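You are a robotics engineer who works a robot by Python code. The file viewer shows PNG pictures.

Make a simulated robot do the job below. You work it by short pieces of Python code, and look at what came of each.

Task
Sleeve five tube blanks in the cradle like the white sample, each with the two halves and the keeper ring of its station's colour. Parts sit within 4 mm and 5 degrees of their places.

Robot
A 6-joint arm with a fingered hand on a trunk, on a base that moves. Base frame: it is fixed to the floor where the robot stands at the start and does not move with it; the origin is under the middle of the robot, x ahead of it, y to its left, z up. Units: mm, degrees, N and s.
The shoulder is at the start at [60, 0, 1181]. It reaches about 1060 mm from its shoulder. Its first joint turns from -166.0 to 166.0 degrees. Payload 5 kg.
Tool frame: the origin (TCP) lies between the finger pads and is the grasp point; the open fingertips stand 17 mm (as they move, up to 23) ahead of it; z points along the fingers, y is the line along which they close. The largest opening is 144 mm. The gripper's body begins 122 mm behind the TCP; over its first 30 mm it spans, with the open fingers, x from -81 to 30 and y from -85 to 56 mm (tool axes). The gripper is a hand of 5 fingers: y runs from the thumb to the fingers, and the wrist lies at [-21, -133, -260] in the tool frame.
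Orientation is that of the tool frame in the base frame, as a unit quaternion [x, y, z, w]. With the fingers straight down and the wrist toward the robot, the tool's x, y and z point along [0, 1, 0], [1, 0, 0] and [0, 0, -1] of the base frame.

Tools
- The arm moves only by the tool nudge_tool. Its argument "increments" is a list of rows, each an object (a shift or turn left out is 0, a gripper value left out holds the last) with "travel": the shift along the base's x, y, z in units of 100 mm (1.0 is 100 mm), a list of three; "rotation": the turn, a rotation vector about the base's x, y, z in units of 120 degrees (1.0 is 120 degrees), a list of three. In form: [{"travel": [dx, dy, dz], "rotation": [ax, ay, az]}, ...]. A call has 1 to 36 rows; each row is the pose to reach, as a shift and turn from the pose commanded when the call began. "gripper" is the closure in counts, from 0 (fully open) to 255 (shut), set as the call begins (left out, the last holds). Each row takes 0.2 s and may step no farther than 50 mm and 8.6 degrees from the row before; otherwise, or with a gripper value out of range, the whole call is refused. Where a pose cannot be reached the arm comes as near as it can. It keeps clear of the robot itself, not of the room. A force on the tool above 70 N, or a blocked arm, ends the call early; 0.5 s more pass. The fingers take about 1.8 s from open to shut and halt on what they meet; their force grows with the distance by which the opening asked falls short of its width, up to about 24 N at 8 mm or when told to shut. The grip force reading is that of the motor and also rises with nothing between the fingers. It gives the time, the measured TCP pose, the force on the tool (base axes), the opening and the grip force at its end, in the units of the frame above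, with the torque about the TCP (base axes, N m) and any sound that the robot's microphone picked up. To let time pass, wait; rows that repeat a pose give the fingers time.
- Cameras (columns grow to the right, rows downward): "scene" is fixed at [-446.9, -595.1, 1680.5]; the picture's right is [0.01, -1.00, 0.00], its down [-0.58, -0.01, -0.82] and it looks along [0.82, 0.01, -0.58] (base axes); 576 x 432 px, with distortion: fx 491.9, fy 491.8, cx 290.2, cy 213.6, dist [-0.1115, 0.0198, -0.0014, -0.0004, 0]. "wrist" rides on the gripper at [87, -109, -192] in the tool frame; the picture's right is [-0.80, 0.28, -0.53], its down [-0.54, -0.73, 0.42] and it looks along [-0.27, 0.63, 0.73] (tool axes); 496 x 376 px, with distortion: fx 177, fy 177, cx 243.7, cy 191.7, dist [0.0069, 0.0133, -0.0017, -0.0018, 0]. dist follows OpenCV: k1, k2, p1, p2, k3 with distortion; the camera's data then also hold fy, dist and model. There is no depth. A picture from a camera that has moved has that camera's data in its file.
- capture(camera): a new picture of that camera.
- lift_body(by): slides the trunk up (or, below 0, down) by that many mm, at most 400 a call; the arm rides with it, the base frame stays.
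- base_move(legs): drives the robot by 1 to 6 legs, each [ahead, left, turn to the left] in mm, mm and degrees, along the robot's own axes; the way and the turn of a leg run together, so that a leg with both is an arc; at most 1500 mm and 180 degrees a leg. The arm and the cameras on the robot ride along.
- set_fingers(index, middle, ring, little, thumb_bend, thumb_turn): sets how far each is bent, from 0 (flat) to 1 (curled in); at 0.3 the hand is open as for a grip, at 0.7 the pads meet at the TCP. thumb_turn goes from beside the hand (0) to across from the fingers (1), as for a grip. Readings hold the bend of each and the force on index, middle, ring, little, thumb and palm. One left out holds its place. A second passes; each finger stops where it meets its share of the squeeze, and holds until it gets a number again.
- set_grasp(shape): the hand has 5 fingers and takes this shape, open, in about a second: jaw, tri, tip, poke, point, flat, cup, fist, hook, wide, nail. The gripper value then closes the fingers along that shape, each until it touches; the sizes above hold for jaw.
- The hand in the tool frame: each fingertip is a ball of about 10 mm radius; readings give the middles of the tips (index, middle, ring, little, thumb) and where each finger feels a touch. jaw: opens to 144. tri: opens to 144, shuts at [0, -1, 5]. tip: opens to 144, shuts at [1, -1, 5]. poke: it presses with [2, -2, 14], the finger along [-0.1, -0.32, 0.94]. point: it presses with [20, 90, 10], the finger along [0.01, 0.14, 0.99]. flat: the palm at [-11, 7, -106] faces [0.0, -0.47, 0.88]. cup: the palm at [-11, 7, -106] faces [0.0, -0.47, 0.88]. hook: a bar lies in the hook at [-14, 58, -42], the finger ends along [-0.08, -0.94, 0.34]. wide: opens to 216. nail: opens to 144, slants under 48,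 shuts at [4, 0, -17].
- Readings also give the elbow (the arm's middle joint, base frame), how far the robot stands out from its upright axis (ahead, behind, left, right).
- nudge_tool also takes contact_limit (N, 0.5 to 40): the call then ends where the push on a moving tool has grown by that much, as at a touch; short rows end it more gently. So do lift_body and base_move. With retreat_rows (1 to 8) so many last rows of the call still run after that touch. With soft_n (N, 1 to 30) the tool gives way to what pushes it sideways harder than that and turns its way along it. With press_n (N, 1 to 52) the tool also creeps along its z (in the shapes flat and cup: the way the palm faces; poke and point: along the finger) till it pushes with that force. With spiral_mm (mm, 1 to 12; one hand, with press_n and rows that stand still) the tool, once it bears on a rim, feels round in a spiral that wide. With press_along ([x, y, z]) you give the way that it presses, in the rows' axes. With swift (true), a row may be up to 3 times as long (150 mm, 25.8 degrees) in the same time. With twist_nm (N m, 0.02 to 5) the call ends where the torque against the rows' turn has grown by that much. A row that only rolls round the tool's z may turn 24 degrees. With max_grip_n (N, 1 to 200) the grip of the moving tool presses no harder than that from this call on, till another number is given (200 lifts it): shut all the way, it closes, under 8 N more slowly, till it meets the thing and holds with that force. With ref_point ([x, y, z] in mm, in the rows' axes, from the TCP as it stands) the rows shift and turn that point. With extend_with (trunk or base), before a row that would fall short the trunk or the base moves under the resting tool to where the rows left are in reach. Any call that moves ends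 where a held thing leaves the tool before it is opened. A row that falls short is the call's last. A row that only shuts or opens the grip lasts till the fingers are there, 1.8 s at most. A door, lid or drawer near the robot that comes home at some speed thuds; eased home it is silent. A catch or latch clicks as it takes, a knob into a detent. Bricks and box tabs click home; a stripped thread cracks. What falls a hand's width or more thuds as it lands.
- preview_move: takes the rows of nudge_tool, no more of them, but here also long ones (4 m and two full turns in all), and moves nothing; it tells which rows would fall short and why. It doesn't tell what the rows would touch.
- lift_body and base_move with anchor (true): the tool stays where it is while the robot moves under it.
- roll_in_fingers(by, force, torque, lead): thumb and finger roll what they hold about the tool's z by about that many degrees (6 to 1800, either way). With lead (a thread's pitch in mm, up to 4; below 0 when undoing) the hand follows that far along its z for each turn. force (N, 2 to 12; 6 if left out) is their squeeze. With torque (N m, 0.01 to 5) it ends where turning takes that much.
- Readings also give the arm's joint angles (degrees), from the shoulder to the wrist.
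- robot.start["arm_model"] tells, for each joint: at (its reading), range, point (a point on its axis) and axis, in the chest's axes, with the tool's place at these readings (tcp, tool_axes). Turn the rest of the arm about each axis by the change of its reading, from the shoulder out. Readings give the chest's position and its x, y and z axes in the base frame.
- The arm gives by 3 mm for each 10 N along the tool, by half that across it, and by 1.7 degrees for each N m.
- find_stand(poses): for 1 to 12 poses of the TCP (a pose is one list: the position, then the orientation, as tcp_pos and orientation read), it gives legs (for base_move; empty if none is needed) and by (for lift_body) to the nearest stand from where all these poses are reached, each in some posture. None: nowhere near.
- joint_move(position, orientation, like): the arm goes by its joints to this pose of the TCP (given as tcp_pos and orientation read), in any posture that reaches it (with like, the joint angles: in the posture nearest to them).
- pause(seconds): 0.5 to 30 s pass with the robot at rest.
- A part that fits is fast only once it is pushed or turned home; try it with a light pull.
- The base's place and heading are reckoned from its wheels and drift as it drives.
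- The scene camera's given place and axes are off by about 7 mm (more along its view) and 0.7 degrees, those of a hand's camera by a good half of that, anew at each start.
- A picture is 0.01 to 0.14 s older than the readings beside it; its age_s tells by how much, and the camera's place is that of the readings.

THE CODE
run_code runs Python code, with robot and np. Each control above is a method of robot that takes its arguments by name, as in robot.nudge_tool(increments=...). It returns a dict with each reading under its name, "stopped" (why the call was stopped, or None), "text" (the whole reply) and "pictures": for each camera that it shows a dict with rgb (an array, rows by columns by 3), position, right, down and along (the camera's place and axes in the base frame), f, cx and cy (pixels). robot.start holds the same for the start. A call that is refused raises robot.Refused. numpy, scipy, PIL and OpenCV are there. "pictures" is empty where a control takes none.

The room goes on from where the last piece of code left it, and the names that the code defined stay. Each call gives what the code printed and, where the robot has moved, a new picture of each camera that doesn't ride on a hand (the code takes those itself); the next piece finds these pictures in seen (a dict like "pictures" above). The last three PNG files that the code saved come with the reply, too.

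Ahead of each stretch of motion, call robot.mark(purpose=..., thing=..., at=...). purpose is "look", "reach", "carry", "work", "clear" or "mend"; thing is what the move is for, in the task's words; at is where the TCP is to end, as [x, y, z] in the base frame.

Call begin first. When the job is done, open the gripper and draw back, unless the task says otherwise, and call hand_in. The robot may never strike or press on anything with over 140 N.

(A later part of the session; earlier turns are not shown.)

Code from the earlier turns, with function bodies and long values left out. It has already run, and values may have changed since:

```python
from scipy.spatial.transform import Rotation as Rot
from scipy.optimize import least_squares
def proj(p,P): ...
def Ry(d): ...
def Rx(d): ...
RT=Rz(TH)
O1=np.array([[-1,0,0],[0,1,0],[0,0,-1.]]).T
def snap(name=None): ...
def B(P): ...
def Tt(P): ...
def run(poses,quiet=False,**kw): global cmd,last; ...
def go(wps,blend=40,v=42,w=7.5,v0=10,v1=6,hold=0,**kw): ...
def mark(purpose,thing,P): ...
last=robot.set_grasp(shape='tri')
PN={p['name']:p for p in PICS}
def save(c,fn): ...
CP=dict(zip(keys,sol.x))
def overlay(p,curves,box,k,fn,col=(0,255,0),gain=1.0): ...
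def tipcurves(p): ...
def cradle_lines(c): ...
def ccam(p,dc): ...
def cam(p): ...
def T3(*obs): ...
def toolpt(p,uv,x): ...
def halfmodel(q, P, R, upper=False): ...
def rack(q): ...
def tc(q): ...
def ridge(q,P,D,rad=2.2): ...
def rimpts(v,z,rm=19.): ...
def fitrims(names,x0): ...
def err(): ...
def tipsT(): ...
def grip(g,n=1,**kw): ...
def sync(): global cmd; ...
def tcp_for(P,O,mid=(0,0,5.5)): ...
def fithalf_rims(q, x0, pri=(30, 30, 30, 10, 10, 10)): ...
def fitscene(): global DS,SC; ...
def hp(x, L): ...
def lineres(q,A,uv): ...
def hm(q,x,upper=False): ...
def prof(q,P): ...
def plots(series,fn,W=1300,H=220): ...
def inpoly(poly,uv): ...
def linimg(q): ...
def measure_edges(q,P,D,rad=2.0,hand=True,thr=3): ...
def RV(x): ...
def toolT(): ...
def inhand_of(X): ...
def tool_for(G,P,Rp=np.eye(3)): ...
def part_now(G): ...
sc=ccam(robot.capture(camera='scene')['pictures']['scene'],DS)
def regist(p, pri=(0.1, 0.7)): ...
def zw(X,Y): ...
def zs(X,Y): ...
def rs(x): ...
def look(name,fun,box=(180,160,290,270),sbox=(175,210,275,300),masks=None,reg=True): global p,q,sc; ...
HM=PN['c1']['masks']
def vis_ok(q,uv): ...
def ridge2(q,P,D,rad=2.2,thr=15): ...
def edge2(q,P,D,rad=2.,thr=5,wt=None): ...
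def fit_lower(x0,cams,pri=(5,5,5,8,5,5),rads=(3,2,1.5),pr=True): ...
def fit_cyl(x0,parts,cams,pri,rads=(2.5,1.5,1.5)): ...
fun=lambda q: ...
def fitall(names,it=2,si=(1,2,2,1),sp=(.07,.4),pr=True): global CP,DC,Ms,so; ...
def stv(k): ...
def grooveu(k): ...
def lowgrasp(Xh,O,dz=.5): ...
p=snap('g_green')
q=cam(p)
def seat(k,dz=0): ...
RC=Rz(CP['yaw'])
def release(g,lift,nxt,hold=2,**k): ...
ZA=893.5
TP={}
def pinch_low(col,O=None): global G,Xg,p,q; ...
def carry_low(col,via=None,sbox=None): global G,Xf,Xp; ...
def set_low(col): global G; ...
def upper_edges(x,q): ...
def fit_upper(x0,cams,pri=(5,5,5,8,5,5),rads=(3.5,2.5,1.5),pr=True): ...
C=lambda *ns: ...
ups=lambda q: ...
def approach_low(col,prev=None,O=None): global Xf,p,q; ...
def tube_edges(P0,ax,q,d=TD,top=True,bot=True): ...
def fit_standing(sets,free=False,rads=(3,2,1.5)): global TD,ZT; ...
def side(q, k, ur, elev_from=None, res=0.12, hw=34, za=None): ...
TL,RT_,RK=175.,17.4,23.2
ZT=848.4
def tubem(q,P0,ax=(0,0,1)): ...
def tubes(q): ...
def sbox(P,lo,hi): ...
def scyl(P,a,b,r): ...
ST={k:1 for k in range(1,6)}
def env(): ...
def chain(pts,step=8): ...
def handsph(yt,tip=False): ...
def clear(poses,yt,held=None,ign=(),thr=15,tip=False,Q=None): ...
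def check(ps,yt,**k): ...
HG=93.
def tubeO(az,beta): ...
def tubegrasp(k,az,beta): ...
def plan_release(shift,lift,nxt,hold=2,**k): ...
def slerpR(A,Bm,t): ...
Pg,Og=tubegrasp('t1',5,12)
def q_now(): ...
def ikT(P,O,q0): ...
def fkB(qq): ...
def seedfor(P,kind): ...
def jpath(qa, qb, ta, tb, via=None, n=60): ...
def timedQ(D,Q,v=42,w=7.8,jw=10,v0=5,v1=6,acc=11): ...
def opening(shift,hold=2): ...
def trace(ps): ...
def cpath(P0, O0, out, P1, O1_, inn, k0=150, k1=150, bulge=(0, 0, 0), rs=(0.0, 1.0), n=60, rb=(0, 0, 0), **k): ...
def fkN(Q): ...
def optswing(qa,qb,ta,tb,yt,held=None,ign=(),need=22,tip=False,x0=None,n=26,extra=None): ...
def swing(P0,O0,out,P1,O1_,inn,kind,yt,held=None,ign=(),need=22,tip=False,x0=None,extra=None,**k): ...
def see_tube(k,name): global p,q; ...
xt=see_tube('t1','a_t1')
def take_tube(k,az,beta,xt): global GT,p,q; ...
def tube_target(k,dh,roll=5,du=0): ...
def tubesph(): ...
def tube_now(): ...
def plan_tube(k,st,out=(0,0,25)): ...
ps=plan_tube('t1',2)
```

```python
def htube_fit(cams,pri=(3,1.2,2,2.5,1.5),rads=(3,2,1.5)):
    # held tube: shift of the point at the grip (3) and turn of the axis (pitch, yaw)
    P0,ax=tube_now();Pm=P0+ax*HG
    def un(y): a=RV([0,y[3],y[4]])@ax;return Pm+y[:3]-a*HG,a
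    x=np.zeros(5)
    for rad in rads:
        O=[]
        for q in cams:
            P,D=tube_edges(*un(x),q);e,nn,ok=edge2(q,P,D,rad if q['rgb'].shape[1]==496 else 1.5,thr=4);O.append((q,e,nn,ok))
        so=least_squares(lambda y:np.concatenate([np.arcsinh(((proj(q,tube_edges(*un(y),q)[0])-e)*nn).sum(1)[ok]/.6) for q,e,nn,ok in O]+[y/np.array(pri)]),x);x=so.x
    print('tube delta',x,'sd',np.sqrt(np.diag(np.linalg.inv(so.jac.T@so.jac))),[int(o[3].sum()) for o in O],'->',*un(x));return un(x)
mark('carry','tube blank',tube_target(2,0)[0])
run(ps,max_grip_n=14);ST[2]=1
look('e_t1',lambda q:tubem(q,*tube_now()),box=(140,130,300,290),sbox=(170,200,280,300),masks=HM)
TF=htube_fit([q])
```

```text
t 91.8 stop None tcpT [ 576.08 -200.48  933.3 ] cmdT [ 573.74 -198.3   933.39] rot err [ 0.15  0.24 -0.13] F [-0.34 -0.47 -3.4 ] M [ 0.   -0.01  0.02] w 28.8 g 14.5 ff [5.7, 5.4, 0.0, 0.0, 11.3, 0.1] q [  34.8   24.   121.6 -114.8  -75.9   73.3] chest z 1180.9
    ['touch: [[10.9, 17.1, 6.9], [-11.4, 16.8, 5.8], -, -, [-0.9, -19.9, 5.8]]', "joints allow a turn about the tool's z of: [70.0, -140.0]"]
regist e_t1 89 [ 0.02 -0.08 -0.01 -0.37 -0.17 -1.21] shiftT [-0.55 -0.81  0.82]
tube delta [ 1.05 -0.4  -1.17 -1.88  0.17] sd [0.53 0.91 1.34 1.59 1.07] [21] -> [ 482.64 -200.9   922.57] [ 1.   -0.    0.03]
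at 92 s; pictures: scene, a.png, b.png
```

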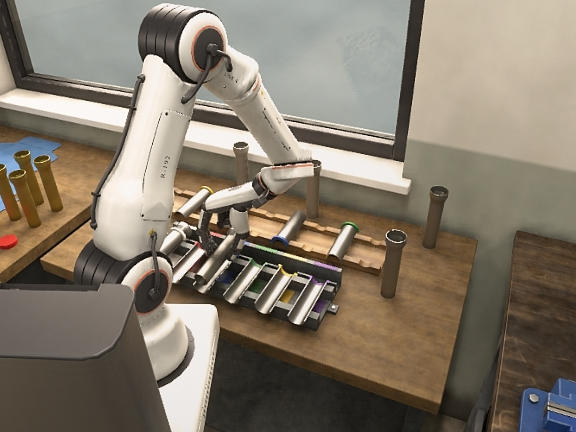

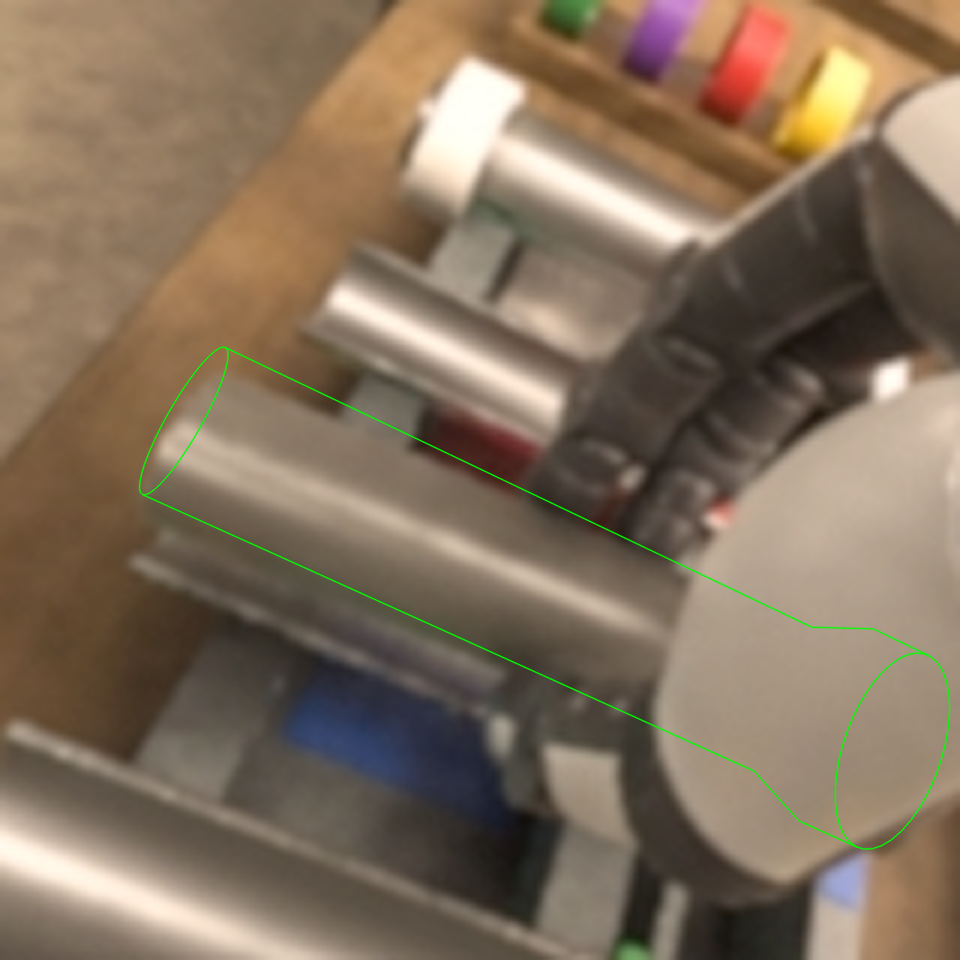

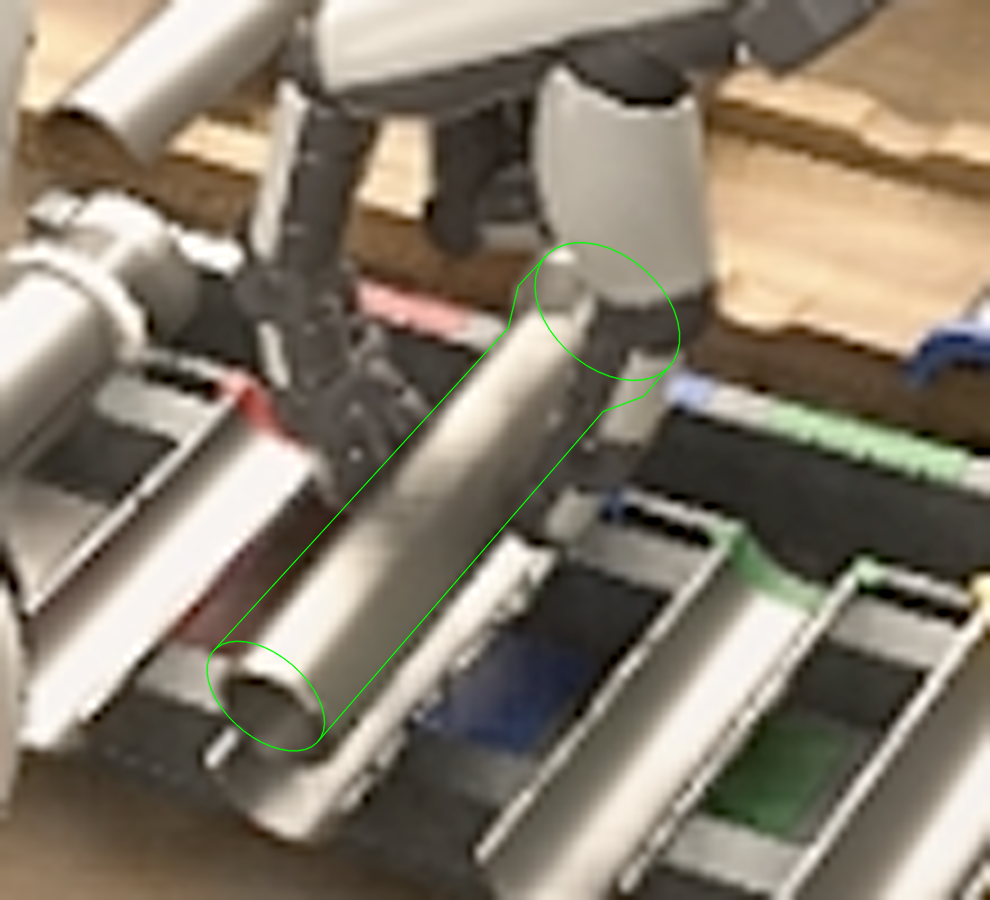

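```python
sc['xm']=[[(170+x/9,200+y/9) for x,y in[(585,230),(720,230),(700,480),(520,560),(530,420)]]]
TF=htube_fit([q,sc],pri=(3,1.5,2,3,1.5),rads=(4,3,2,1.5))
overlay(q,tubem(q,*TF),(150,170,270,270),9,'a.png',gain=1.3)
overlay(sc,tubem(sc,*TF),(185,220,255,290),14,'b.png',gain=1.3);
```

```text
tube delta [ 0.66 -1.42 -2.33 -4.13  0.07] sd [0.3  0.76 1.19 1.13 0.74] [19, 36] -> [ 482.43 -201.76  917.77] [ 1.   -0.    0.07]
at 92 s; pictures: a.png, b.png
```

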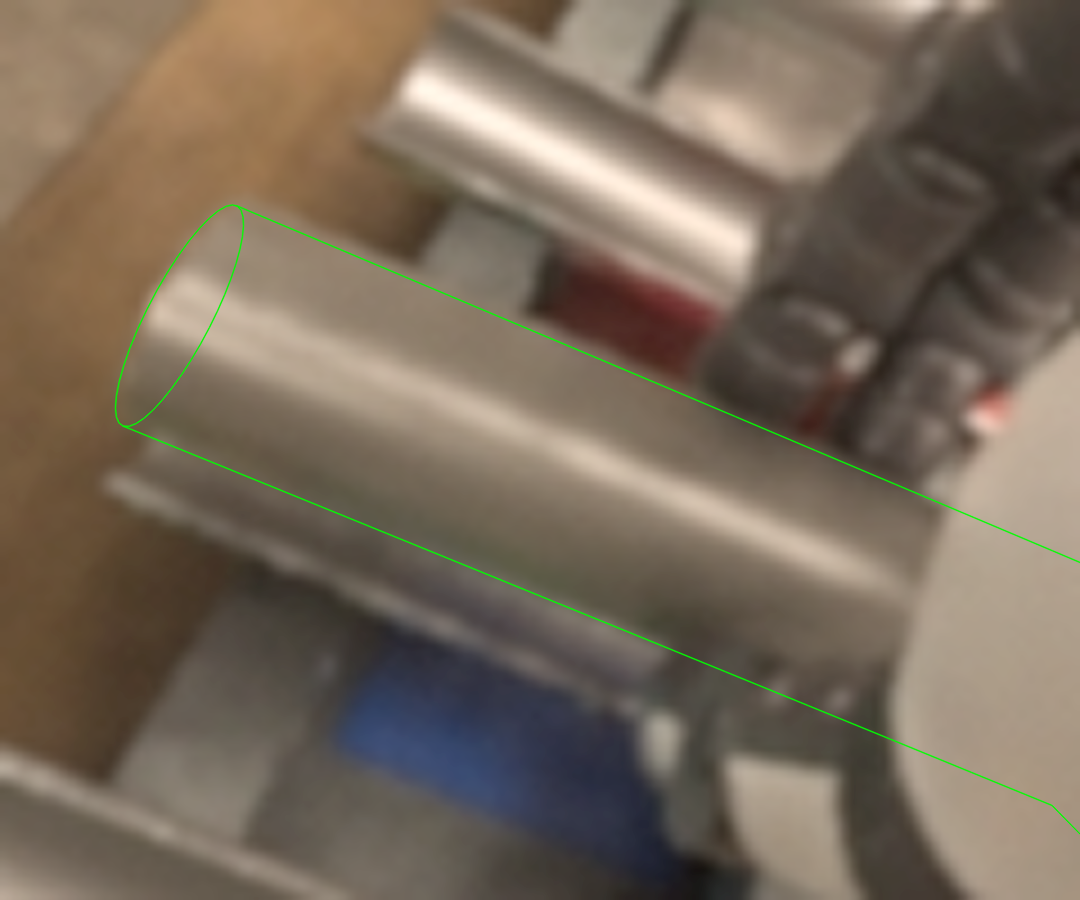

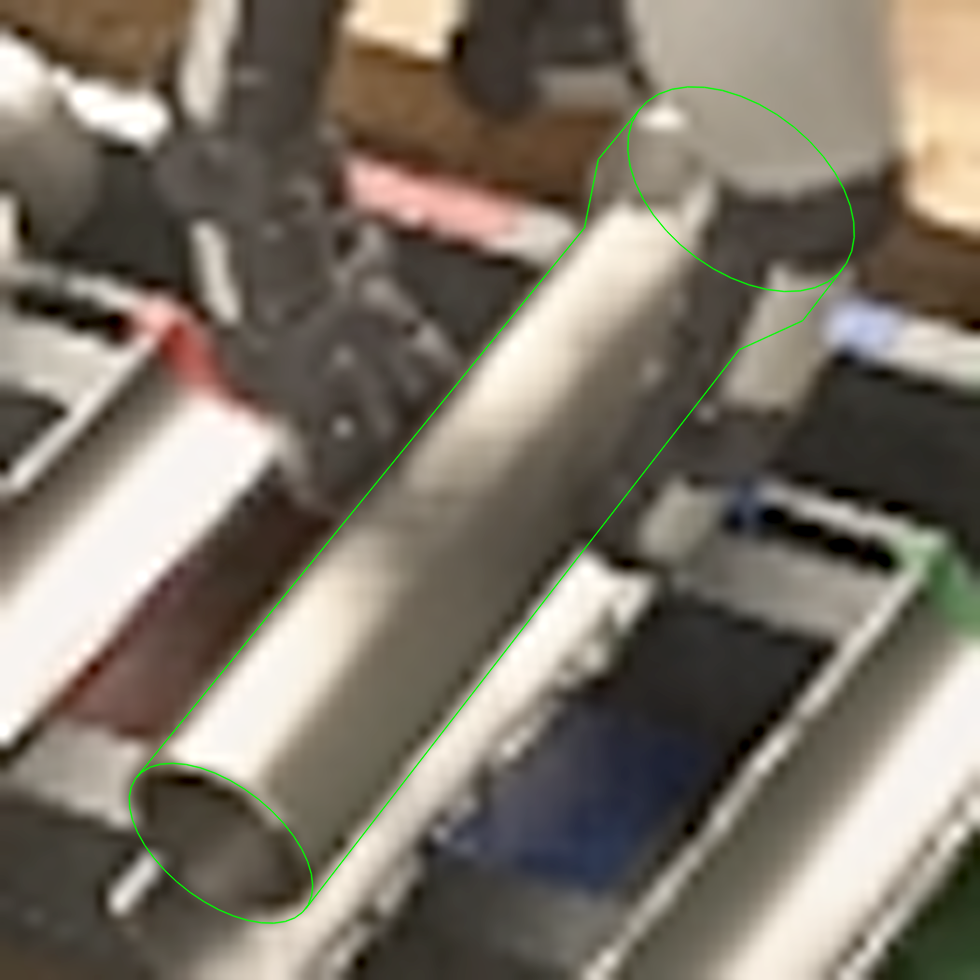

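```python
def set_GT(TF):
    global GT
    P_,R_=toolT();GT=(R_.T@(TF[0]-P_),R_.T@TF[1])
set_GT(TF);print(GT);sync()
go([tube_target(2,27,du=-.3),tube_target(2,3,du=-.3)],blend=5,v=7,w=2.5,contact_limit=3)
print(tube_now(),tipsT())
look('f_t1',lambda q:tubem(q,*tube_now()),box=(150,170,270,270),sbox=(185,220,255,300),masks=HM)
```

```text
(array([88.43, -3.03, 34.43]), array([-0.96,  0.01, -0.27]))
t 93.4 stop stopped in row 4: the force on the tool changed by as much as was asked; the commanded pose now lies on the row's line, as far along as the tool got tcpT [ 571.37 -196.63  920.6 ] cmdT [ 571.37 -196.63  920.6 ] rot err [0. 0. 0.] F [-2.81 -1.32 -0.9 ] M [0.01 0.04 0.02] w 28.8 g 14.3 ff [5.1, 5.6, 0.0, 0.0, 11.6, 0.0] q [  33.8   27.6  119.3 -115.6  -76.8   76.6] chest z 1180.9
    ['touch: [[9.9, 15.9, 7.9], [-11.3, 16.4, 4.1], -, -, [-1.1, -17.3, 5.4]]', "joints allow a turn about the tool's z of: [80.0, -140.0]", "stopped in row 4: the force on the tool changed by as much as was asked; the commanded pose now lies on the row's line, as far along as the tool got"]
(array([ 476.89, -197.94,  911.38]), array([ 1., -0.,  0.])) [[ 558.63 -172.67  920.04]
 [ 581.82 -170.53  913.23]
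 [ 570.88 -222.89  914.29]]
regist f_t1 80 [-0.05  0.   -0.04  0.22  0.57  0.12] shiftT [ 0.43 -0.26 -0.36]
at 93 s; pictures: scene, a.png, b.png
```

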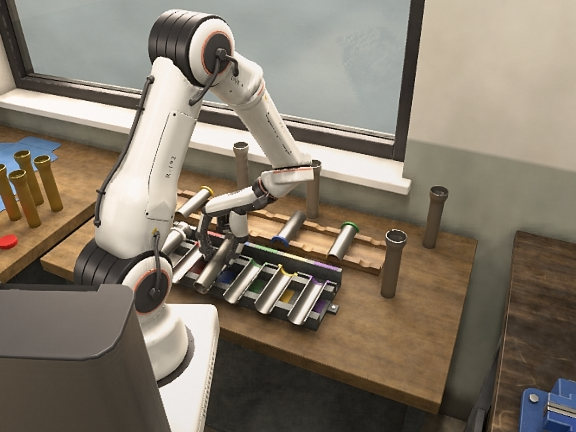

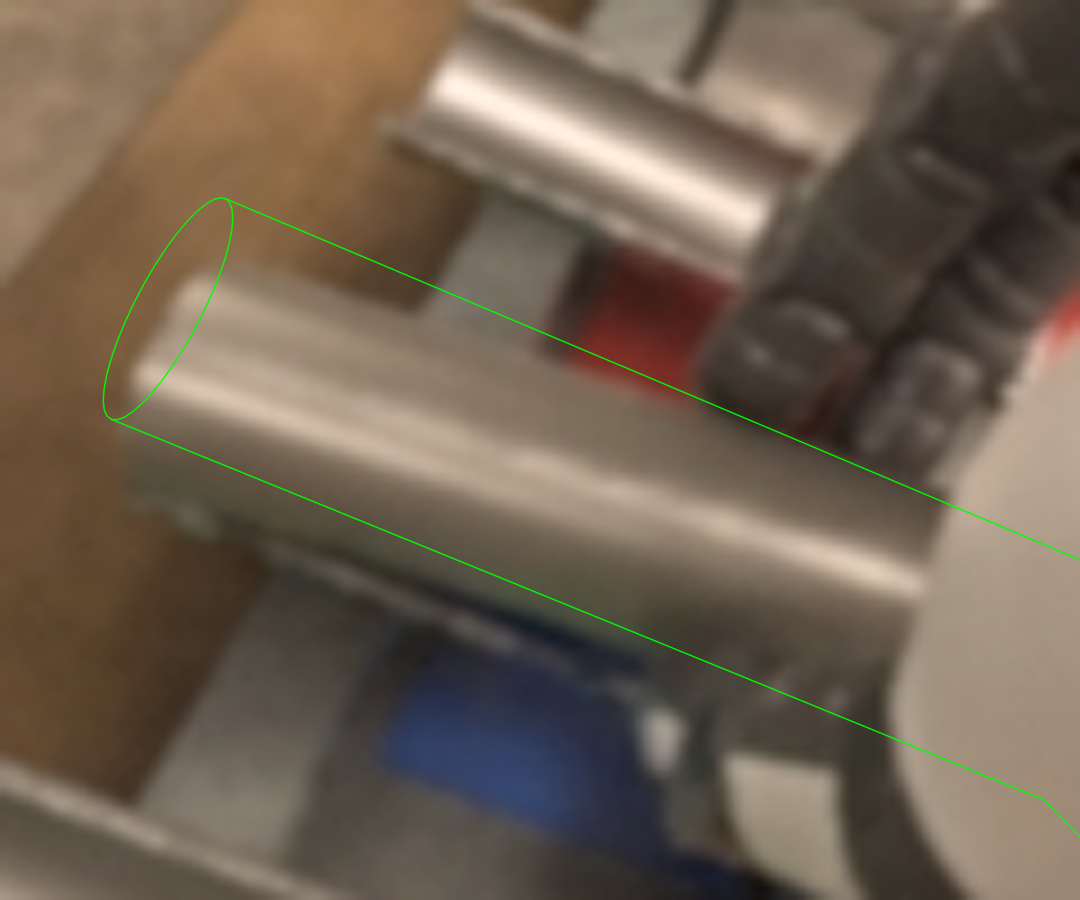

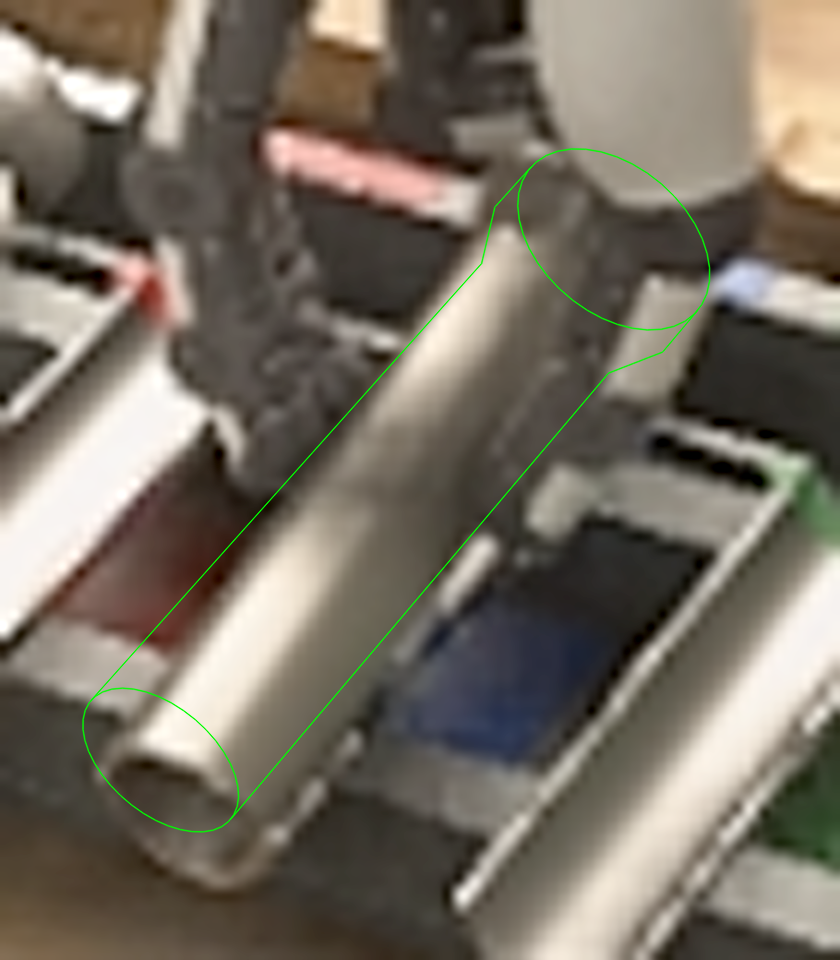

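```python
P0,ax=tube_now();Pm=P0+ax*HG;ax=RV([0,-6,0])@ax;set_GT((Pm+[1.5,0,-1]-ax*HG,ax))
sc['xm']=[[(185+x/12,220+y/12) for x,y in[(560,130),(760,130),(720,480),(480,580),(500,400)]]]
TF=htube_fit([q,sc],pri=(3,1.5,2,3,1.5),rads=(4,3,2,1.5));print('socket end',TF[0]+TF[1]*TL)
overlay(q,tubem(q,*TF),(150,170,270,270),9,'a.png',gain=1.3)
overlay(sc,tubem(sc,*TF),(185,220,255,300),12,'b.png',gain=1.3);
overlay(q,cradle_lines(CP),(100,100,400,376),4,'c.png',gain=1.3);
```

```text
tube delta [-0.42 -0.46 -2.08 -3.9   0.6 ] sd [0.43 0.77 1.28 1.23 0.77] [20, 32] -> [ 479.37 -199.37  892.31] [0.98 0.01 0.17]
socket end [ 651.73 -198.14  922.57]
at 93 s; pictures: a.png, b.png, c.png
```

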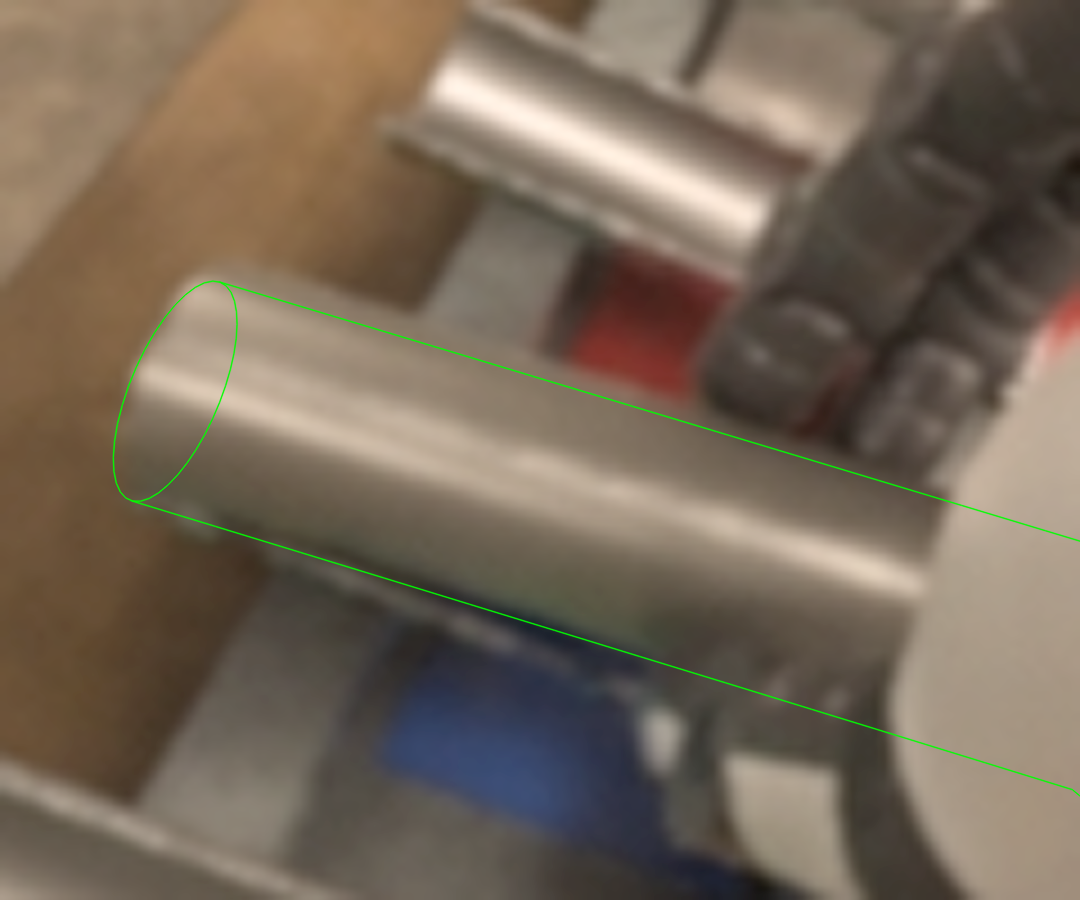

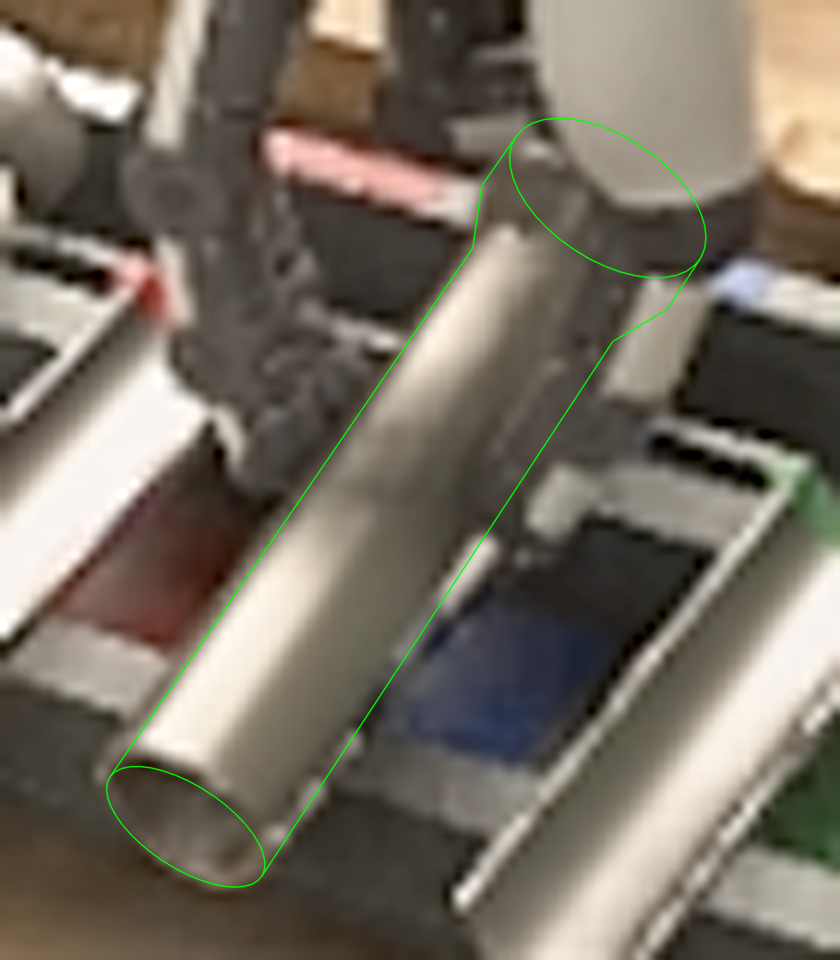

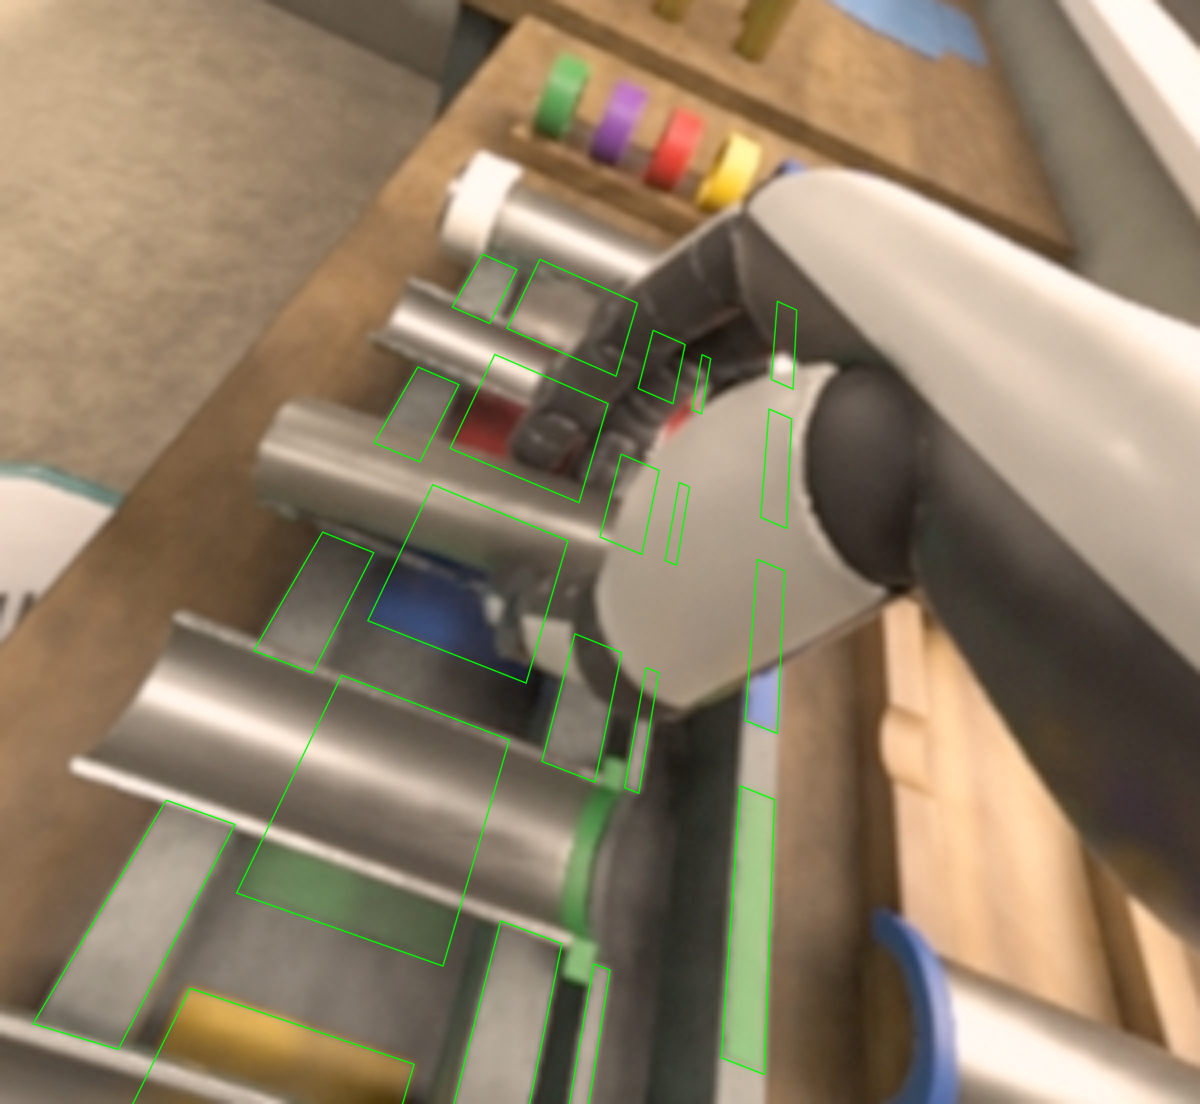

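```python
mark('mend','tube blank',[571,-197,906])
sync();P_,R_=toolT()
go([(P_+[-3.2,-.5,0],R_),(P_+[-3.2,-.8,-6],RV([0,-3,0])@R_),(P_+[-1,-1,-16],RV([0,-6,0])@R_)],blend=1.5,v=3.5,w=1.5,v0=3,v1=3,contact_limit=5)
print(tipsT())
SEAT=lambda k:(np.array([grooveu(k)-619.8+479.6,stv(k)+.17,ZA+.5]),RC@np.array([1.,0,0]))
look('f2_t1',lambda q:tubem(q,*SEAT(2)),box=(150,170,270,270),sbox=(185,220,255,300),masks=HM)
```

```text
t 95.2 stop stopped in row 6: the force on the tool changed by as much as was asked; the commanded pose now lies on the row's line, as far along as the tool got tcpT [ 570.3  -196.66  911.1 ] cmdT [ 570.3  -196.66  911.1 ] rot err [0. 0. 0.] F [ 0.32 -0.73  0.9 ] M [ 0.08  0.   -0.03] w 27.4 g 12.3 ff [3.8, 4.6, 0.0, 0.0, 7.5, 0.1] q [  34.6   25.7  123.5 -114.1  -71.5   67.9] chest z 1181.0
    ['touch: [[12.5, 16.1, 8.3], [-11.0, 20.2, 13.8], -, -, [-1.4, -18.7, 6.7]]', "joints allow a turn about the tool's z of: [60.0, -140.0]", "stopped in row 6: the force on the tool changed by as much as was asked; the commanded pose now lies on the row's line, as far along as the tool got"]
[[ 557.5  -171.38  909.27]
 [ 580.73 -172.91  905.52]
 [ 569.48 -221.5   904.79]]
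regist f2_t1 80 [-0.01 -0.    0.09 -0.95 -0.8  -0.52] shiftT [-1.27 -0.03  0.43]
at 95 s; pictures: scene, a.png, b.png
```

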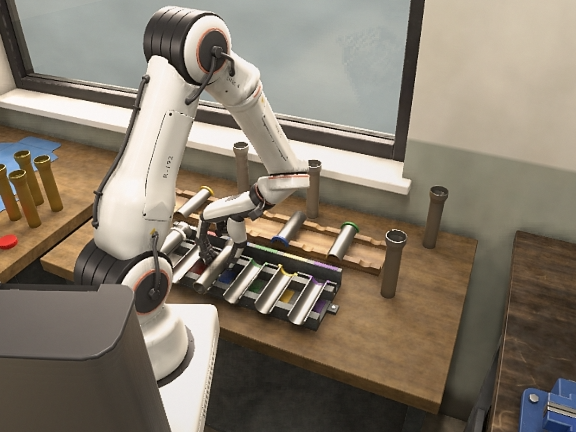

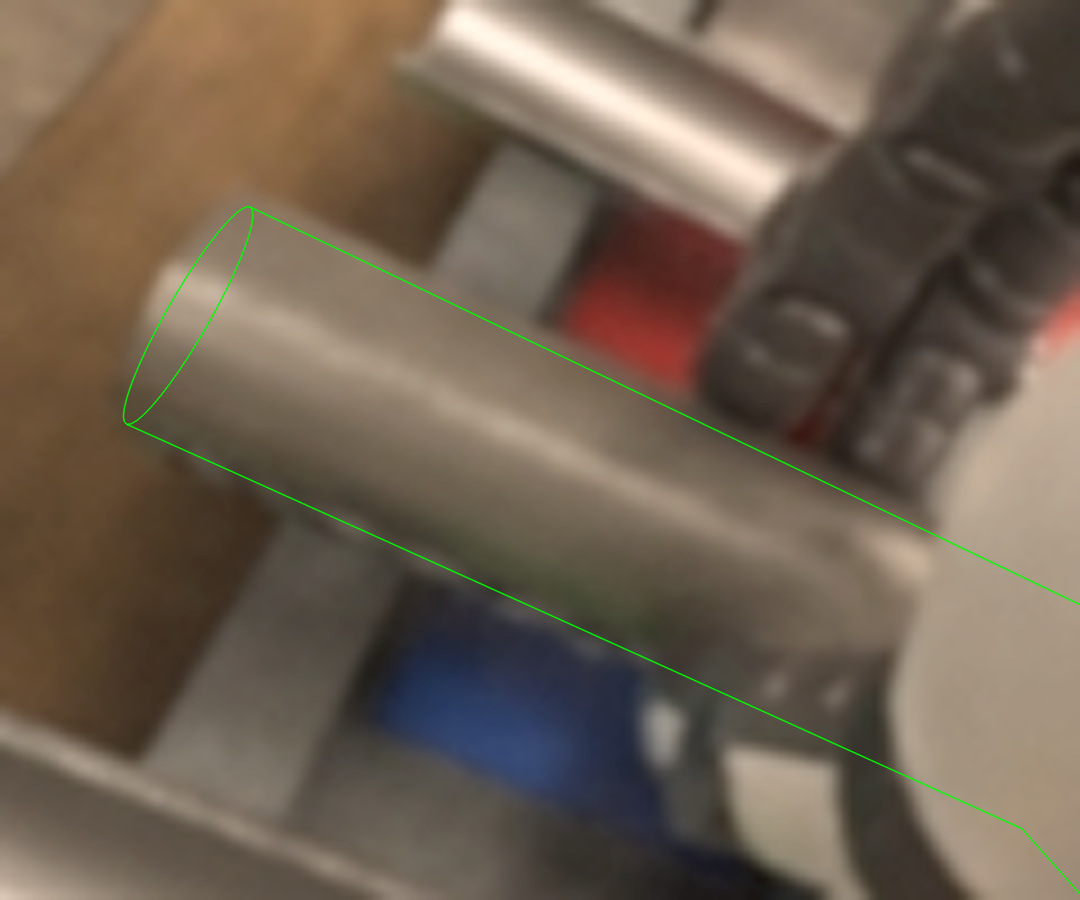

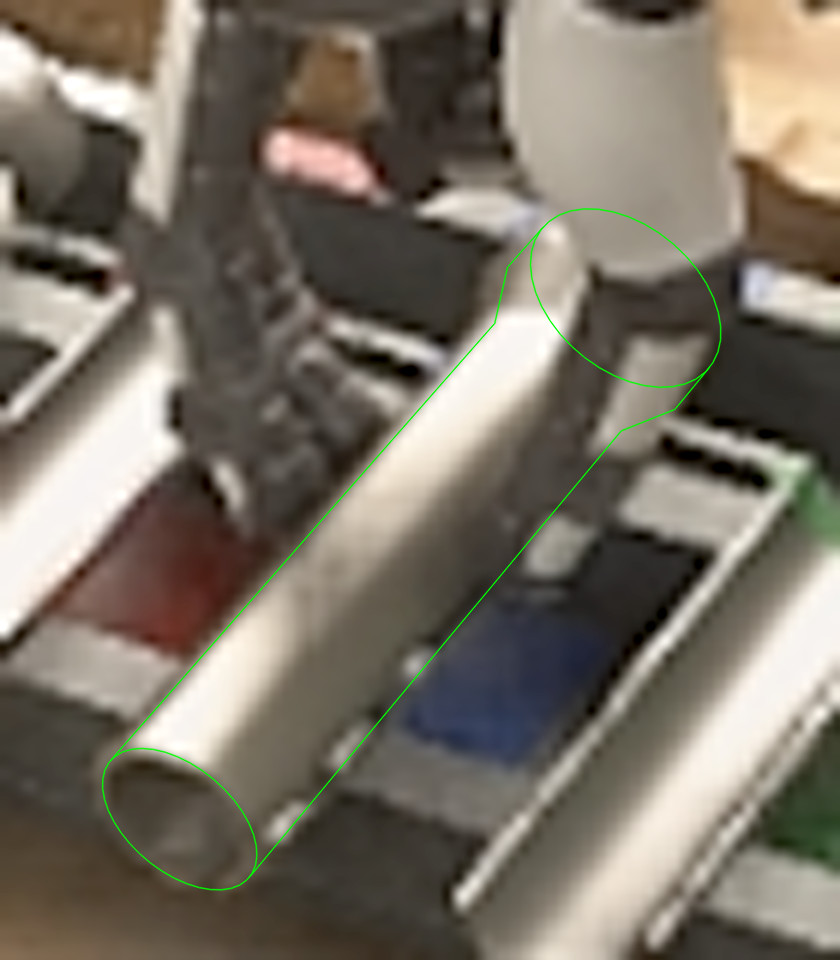

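```python
ST[2]=2
mark('clear','tube blank',[640,-170,965])
ps=plan_release([.8,0,1.5],35,[([640,-170,965],Ry(-10)@O1)])
run(ps,gripper=165)
def fit_laid(k,cams,pri=(3,.5,1.5,1.5,.3)):
    P0,ax=SEAT(k);Pm=P0+ax*HG
    def un(y): a=RV([0,y[3],y[4]])@ax;return Pm+y[:3]-a*HG,a
    x=np.zeros(5)
    for rad in(3,2,1.5):
        O=[]
        for q in cams:
            P,D=tube_edges(*un(x),q);e,nn,ok=edge2(q,P,D,rad if q['rgb'].shape[1]==496 else 1.5,thr=4);ok&=Tt(P.T).T[:,2]>ZA+1;O.append((q,e,nn,ok))
        so=least_squares(lambda y:np.concatenate([np.arcsinh(((proj(q,tube_edges(*un(y),q)[0])-e)*nn).sum(1)[ok]/.6) for q,e,nn,ok in O]+[y/np.array(pri)]),x);x=so.x
    print('laid tube',k,'delta',x,[int(o[3].sum()) for o in O]);return un(x)
look('d_t1',lambda q:tubem(q,*SEAT(2))+hm(q,np.r_[seat(2),0,0,0]),box=(70,160,250,310),sbox=(185,220,255,300))
fit_laid(2,[q,sc]);save(side(q,2,(465,670),res=.16),'c.png')
```

```text
t 99.5 stop None tcpT [ 639.5  -170.01  963.3 ] cmdT [ 640. -170.  965.] rot err [-0.01  0.39  0.03] F [ 0.62  0.59 -0.4 ] M [ 0.01 -0.03 -0.03] w 49.8 g 0.1 ff [0.0, 0.1, 0.0, 0.0, 0.1, 0.1] q [  28.4   12.7  128.1 -110.3  -56.8   55.9] chest z 1181.0
    ["joints allow a turn about the tool's z of: [40.0, -120.0]"]
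regist d_t1 179 [-0.   -0.05 -0.06 -0.82 -0.02  0.01] shiftT [-0.57 -0.2  -0.55]
laid tube 2 delta [-2.45  1.08  0.72  0.64 -0.17] [25, 24]
at 100 s; pictures: scene, a.png, b.png, c.png
```

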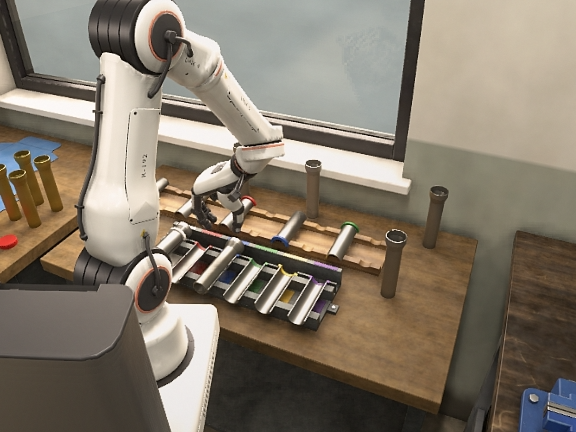

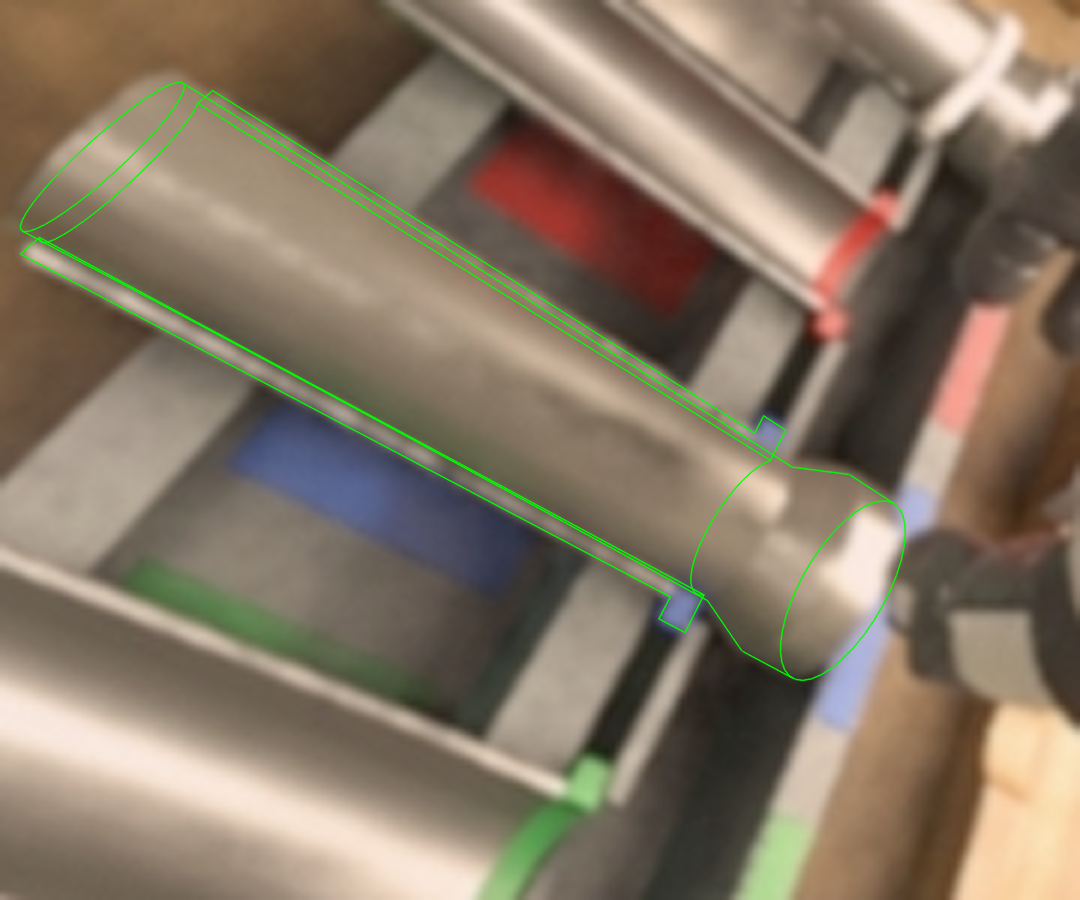

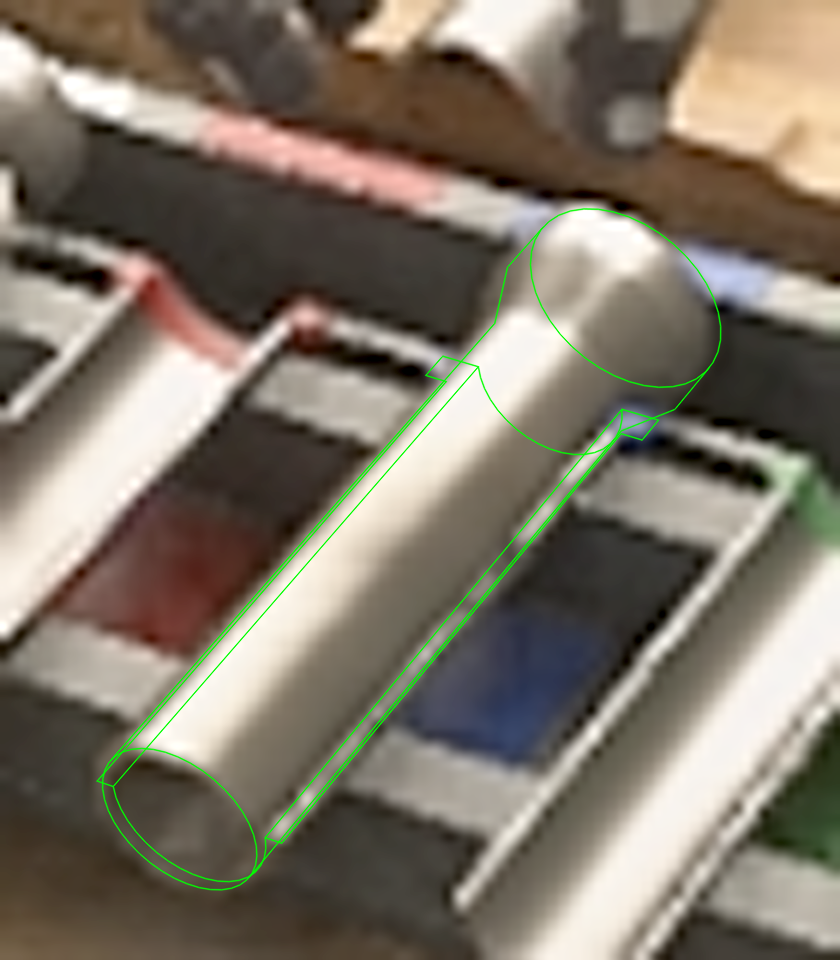

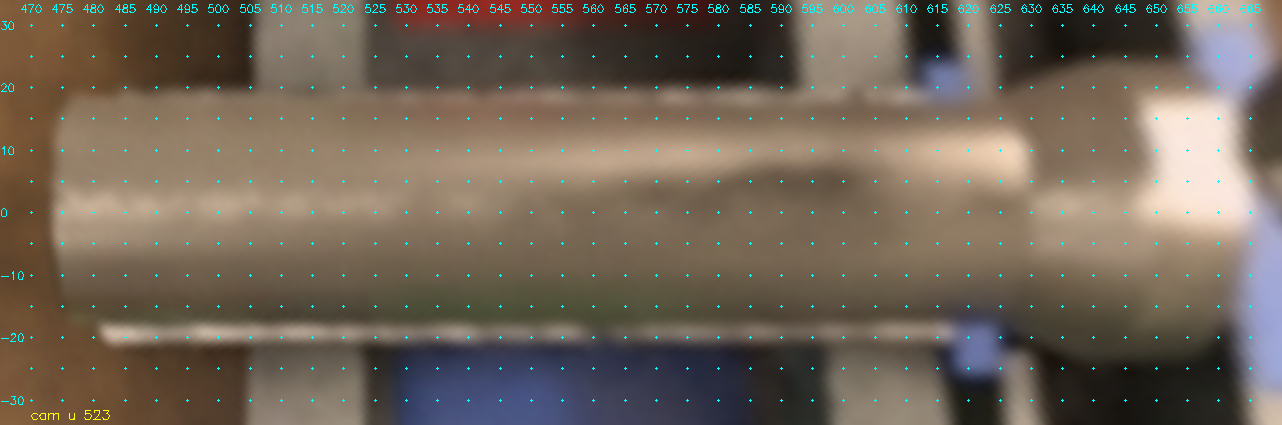

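```python
ZTI=5.;HG=87.
def reach_tube(k,az,beta,out,pre=None,start=None):
    Pg,Og=tubegrasp(k,az,beta);Ppre=Pg-Og[:,2]*55
    if start is None: sync();P_,R_=toolT()
    else: P_,R_=start
    ps=(pre or [])+swing(P_,R_,out,Ppre,Og,Og[:,2]*10,'tube',36)
    check(ps,36,thr=20);trace(ps)
    print('final',clear([(B(Pg-Og[:,2]*d),RT@Og) for d in(40,20,0)],37,ign=(k,),thr=25))
    return ps,Pg
ps,Pg=reach_tube('t2',12,21,[6,2,4])
```

```text
rows 14 ok True min [  22.   13.  117. -111.  -70.  -37.] max [ 29.  39. 127. -39. -57.  57.] maxstep [ 1.  3.  2.  9.  3. 10.]
   {}
[[646, -168, 968], [661, -161, 972], [676, -153, 973], [694, -146, 973], [714, -139, 973], [735, -132, 972], [758, -124, 971], [780, -113, 969], [802, -102, 968], [821, -94, 967], [837, -88, 966], [850, -85, 964], [864, -82, 960], [871, -80, 957]]
final {('camera', 'backwall'): (23.2, 0), ('thumb', 'sill'): (15.4, 2)}
at 100 s; pictures: none, as the robot has not moved
```

```python
mark('reach','tube blank',Pg)
run(ps,gripper=160)
xt=see_tube('t2','a_t2')
if np.abs(xt-TP['t2']).max()<3:
    take_tube('t2',12,21,xt)
    ps=plan_tube('t2',1)
```

```text
t 102.7 stop None tcpT [870.92 -80.37 955.9 ] cmdT [870.93 -80.21 956.9 ] rot err [-0.15 -0.26 -0.13] F [-0.68 -0.19  0.6 ] M [-0.02  0.01  0.  ] w 53.4 g 0.1 ff [0.0, 0.0, 0.1, 0.0, 0.0, 0.1] q [ 22.3  39.2 117.3 -38.7 -69.9 -37.4] chest z 1181.0
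    ["joints allow a turn about the tool's z of: [260.0, -70.0]"]
tube t2 [925.66 -68.27] -> [926.71 -70.13] 18
t 104.2 stop None tcpT [923.62 -71.28 938.8 ] cmdT [922.21 -71.4  937.19] rot err [0.38 0.08 0.  ] F [ 0.49 -0.12 -0.4 ] M [0.02 0.01 0.03] w 53.4 g 0.1 ff [0.0, 0.1, 0.0, 0.0, 0.1, 0.0] q [ 21.6  46.2 106.4 -41.  -67.4 -34. ] chest z 1181.8
    ["joints allow a turn about the tool's z of: [260.0, -70.0]"]
t 106.1 stop None tcpT [923.53 -71.32 938.7 ] cmdT [922.21 -71.4  937.19] rot err [0.38 0.08 0.  ] F [-0.62  0.93 -0.3 ] M [-0.01  0.02  0.  ] w 32.7 g 7.4 ff [4.2, 1.7, 0.0, 0.0, 5.4, 0.0] q [ 21.6  46.2 106.5 -40.9 -67.5 -34. ] chest z 1181.7
    ['mean force: [0.25, 0.56, 0.22]', 'touch: [[12.3, 19.0, 8.0], [-12.0, 18.7, 4.9], -, -, [0.5, -16.3, 3.2]]', "joints allow a turn about the tool's z of: [260.0, -70.0]"]
[[12.2, 27.6, 6.1], [-13.5, 28.1, 5.1], [-34.6, -10.1, -85.2], [-51.5, -10.3, -94.9], [-0.1, -24.7, 4.2]]
GT (array([83.1 , -0.11, 35.49]), array([-0.93,  0.01, -0.36]))
rows 20 ok True min [  22.   18.  107. -111.  -85.  -33.] max [ 30.  45. 125. -42. -63.  87.] maxstep [ 2.  6.  4.  6.  4. 10.]
   {('thumb', 'sill'): (13.1, 0), ('held', 'table'): (-3.9, 0), ('held', 'sill'): (15.3, 0), ('held', 'backwall'): (3.5, 19), ('held', 'low1'): (11.9, 19), ('middle', 'low1'): (19.0, 19), ('thumb', 'low1'): (16.7, 19), ('held', 'saddleR'): (14.4, 19)}
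[[924, -71, 947], [923, -71, 965], [900, -66, 980], [865, -62, 994], [827, -61, 1006], [789, -63, 1013], [756, -67, 1018], [730, -73, 1019], [709, -80, 1016], [694, -88, 1010], [679, -95, 1002], [665, -101, 993], [648, -106, 984], [631, -110, 976], [613, -113, 969], [597, -116, 962], [584, -118, 957], [573, -119, 950], [570, -119, 937], [570, -119, 930]]
at 106 s; pictures: scene, a.png, b.png
```

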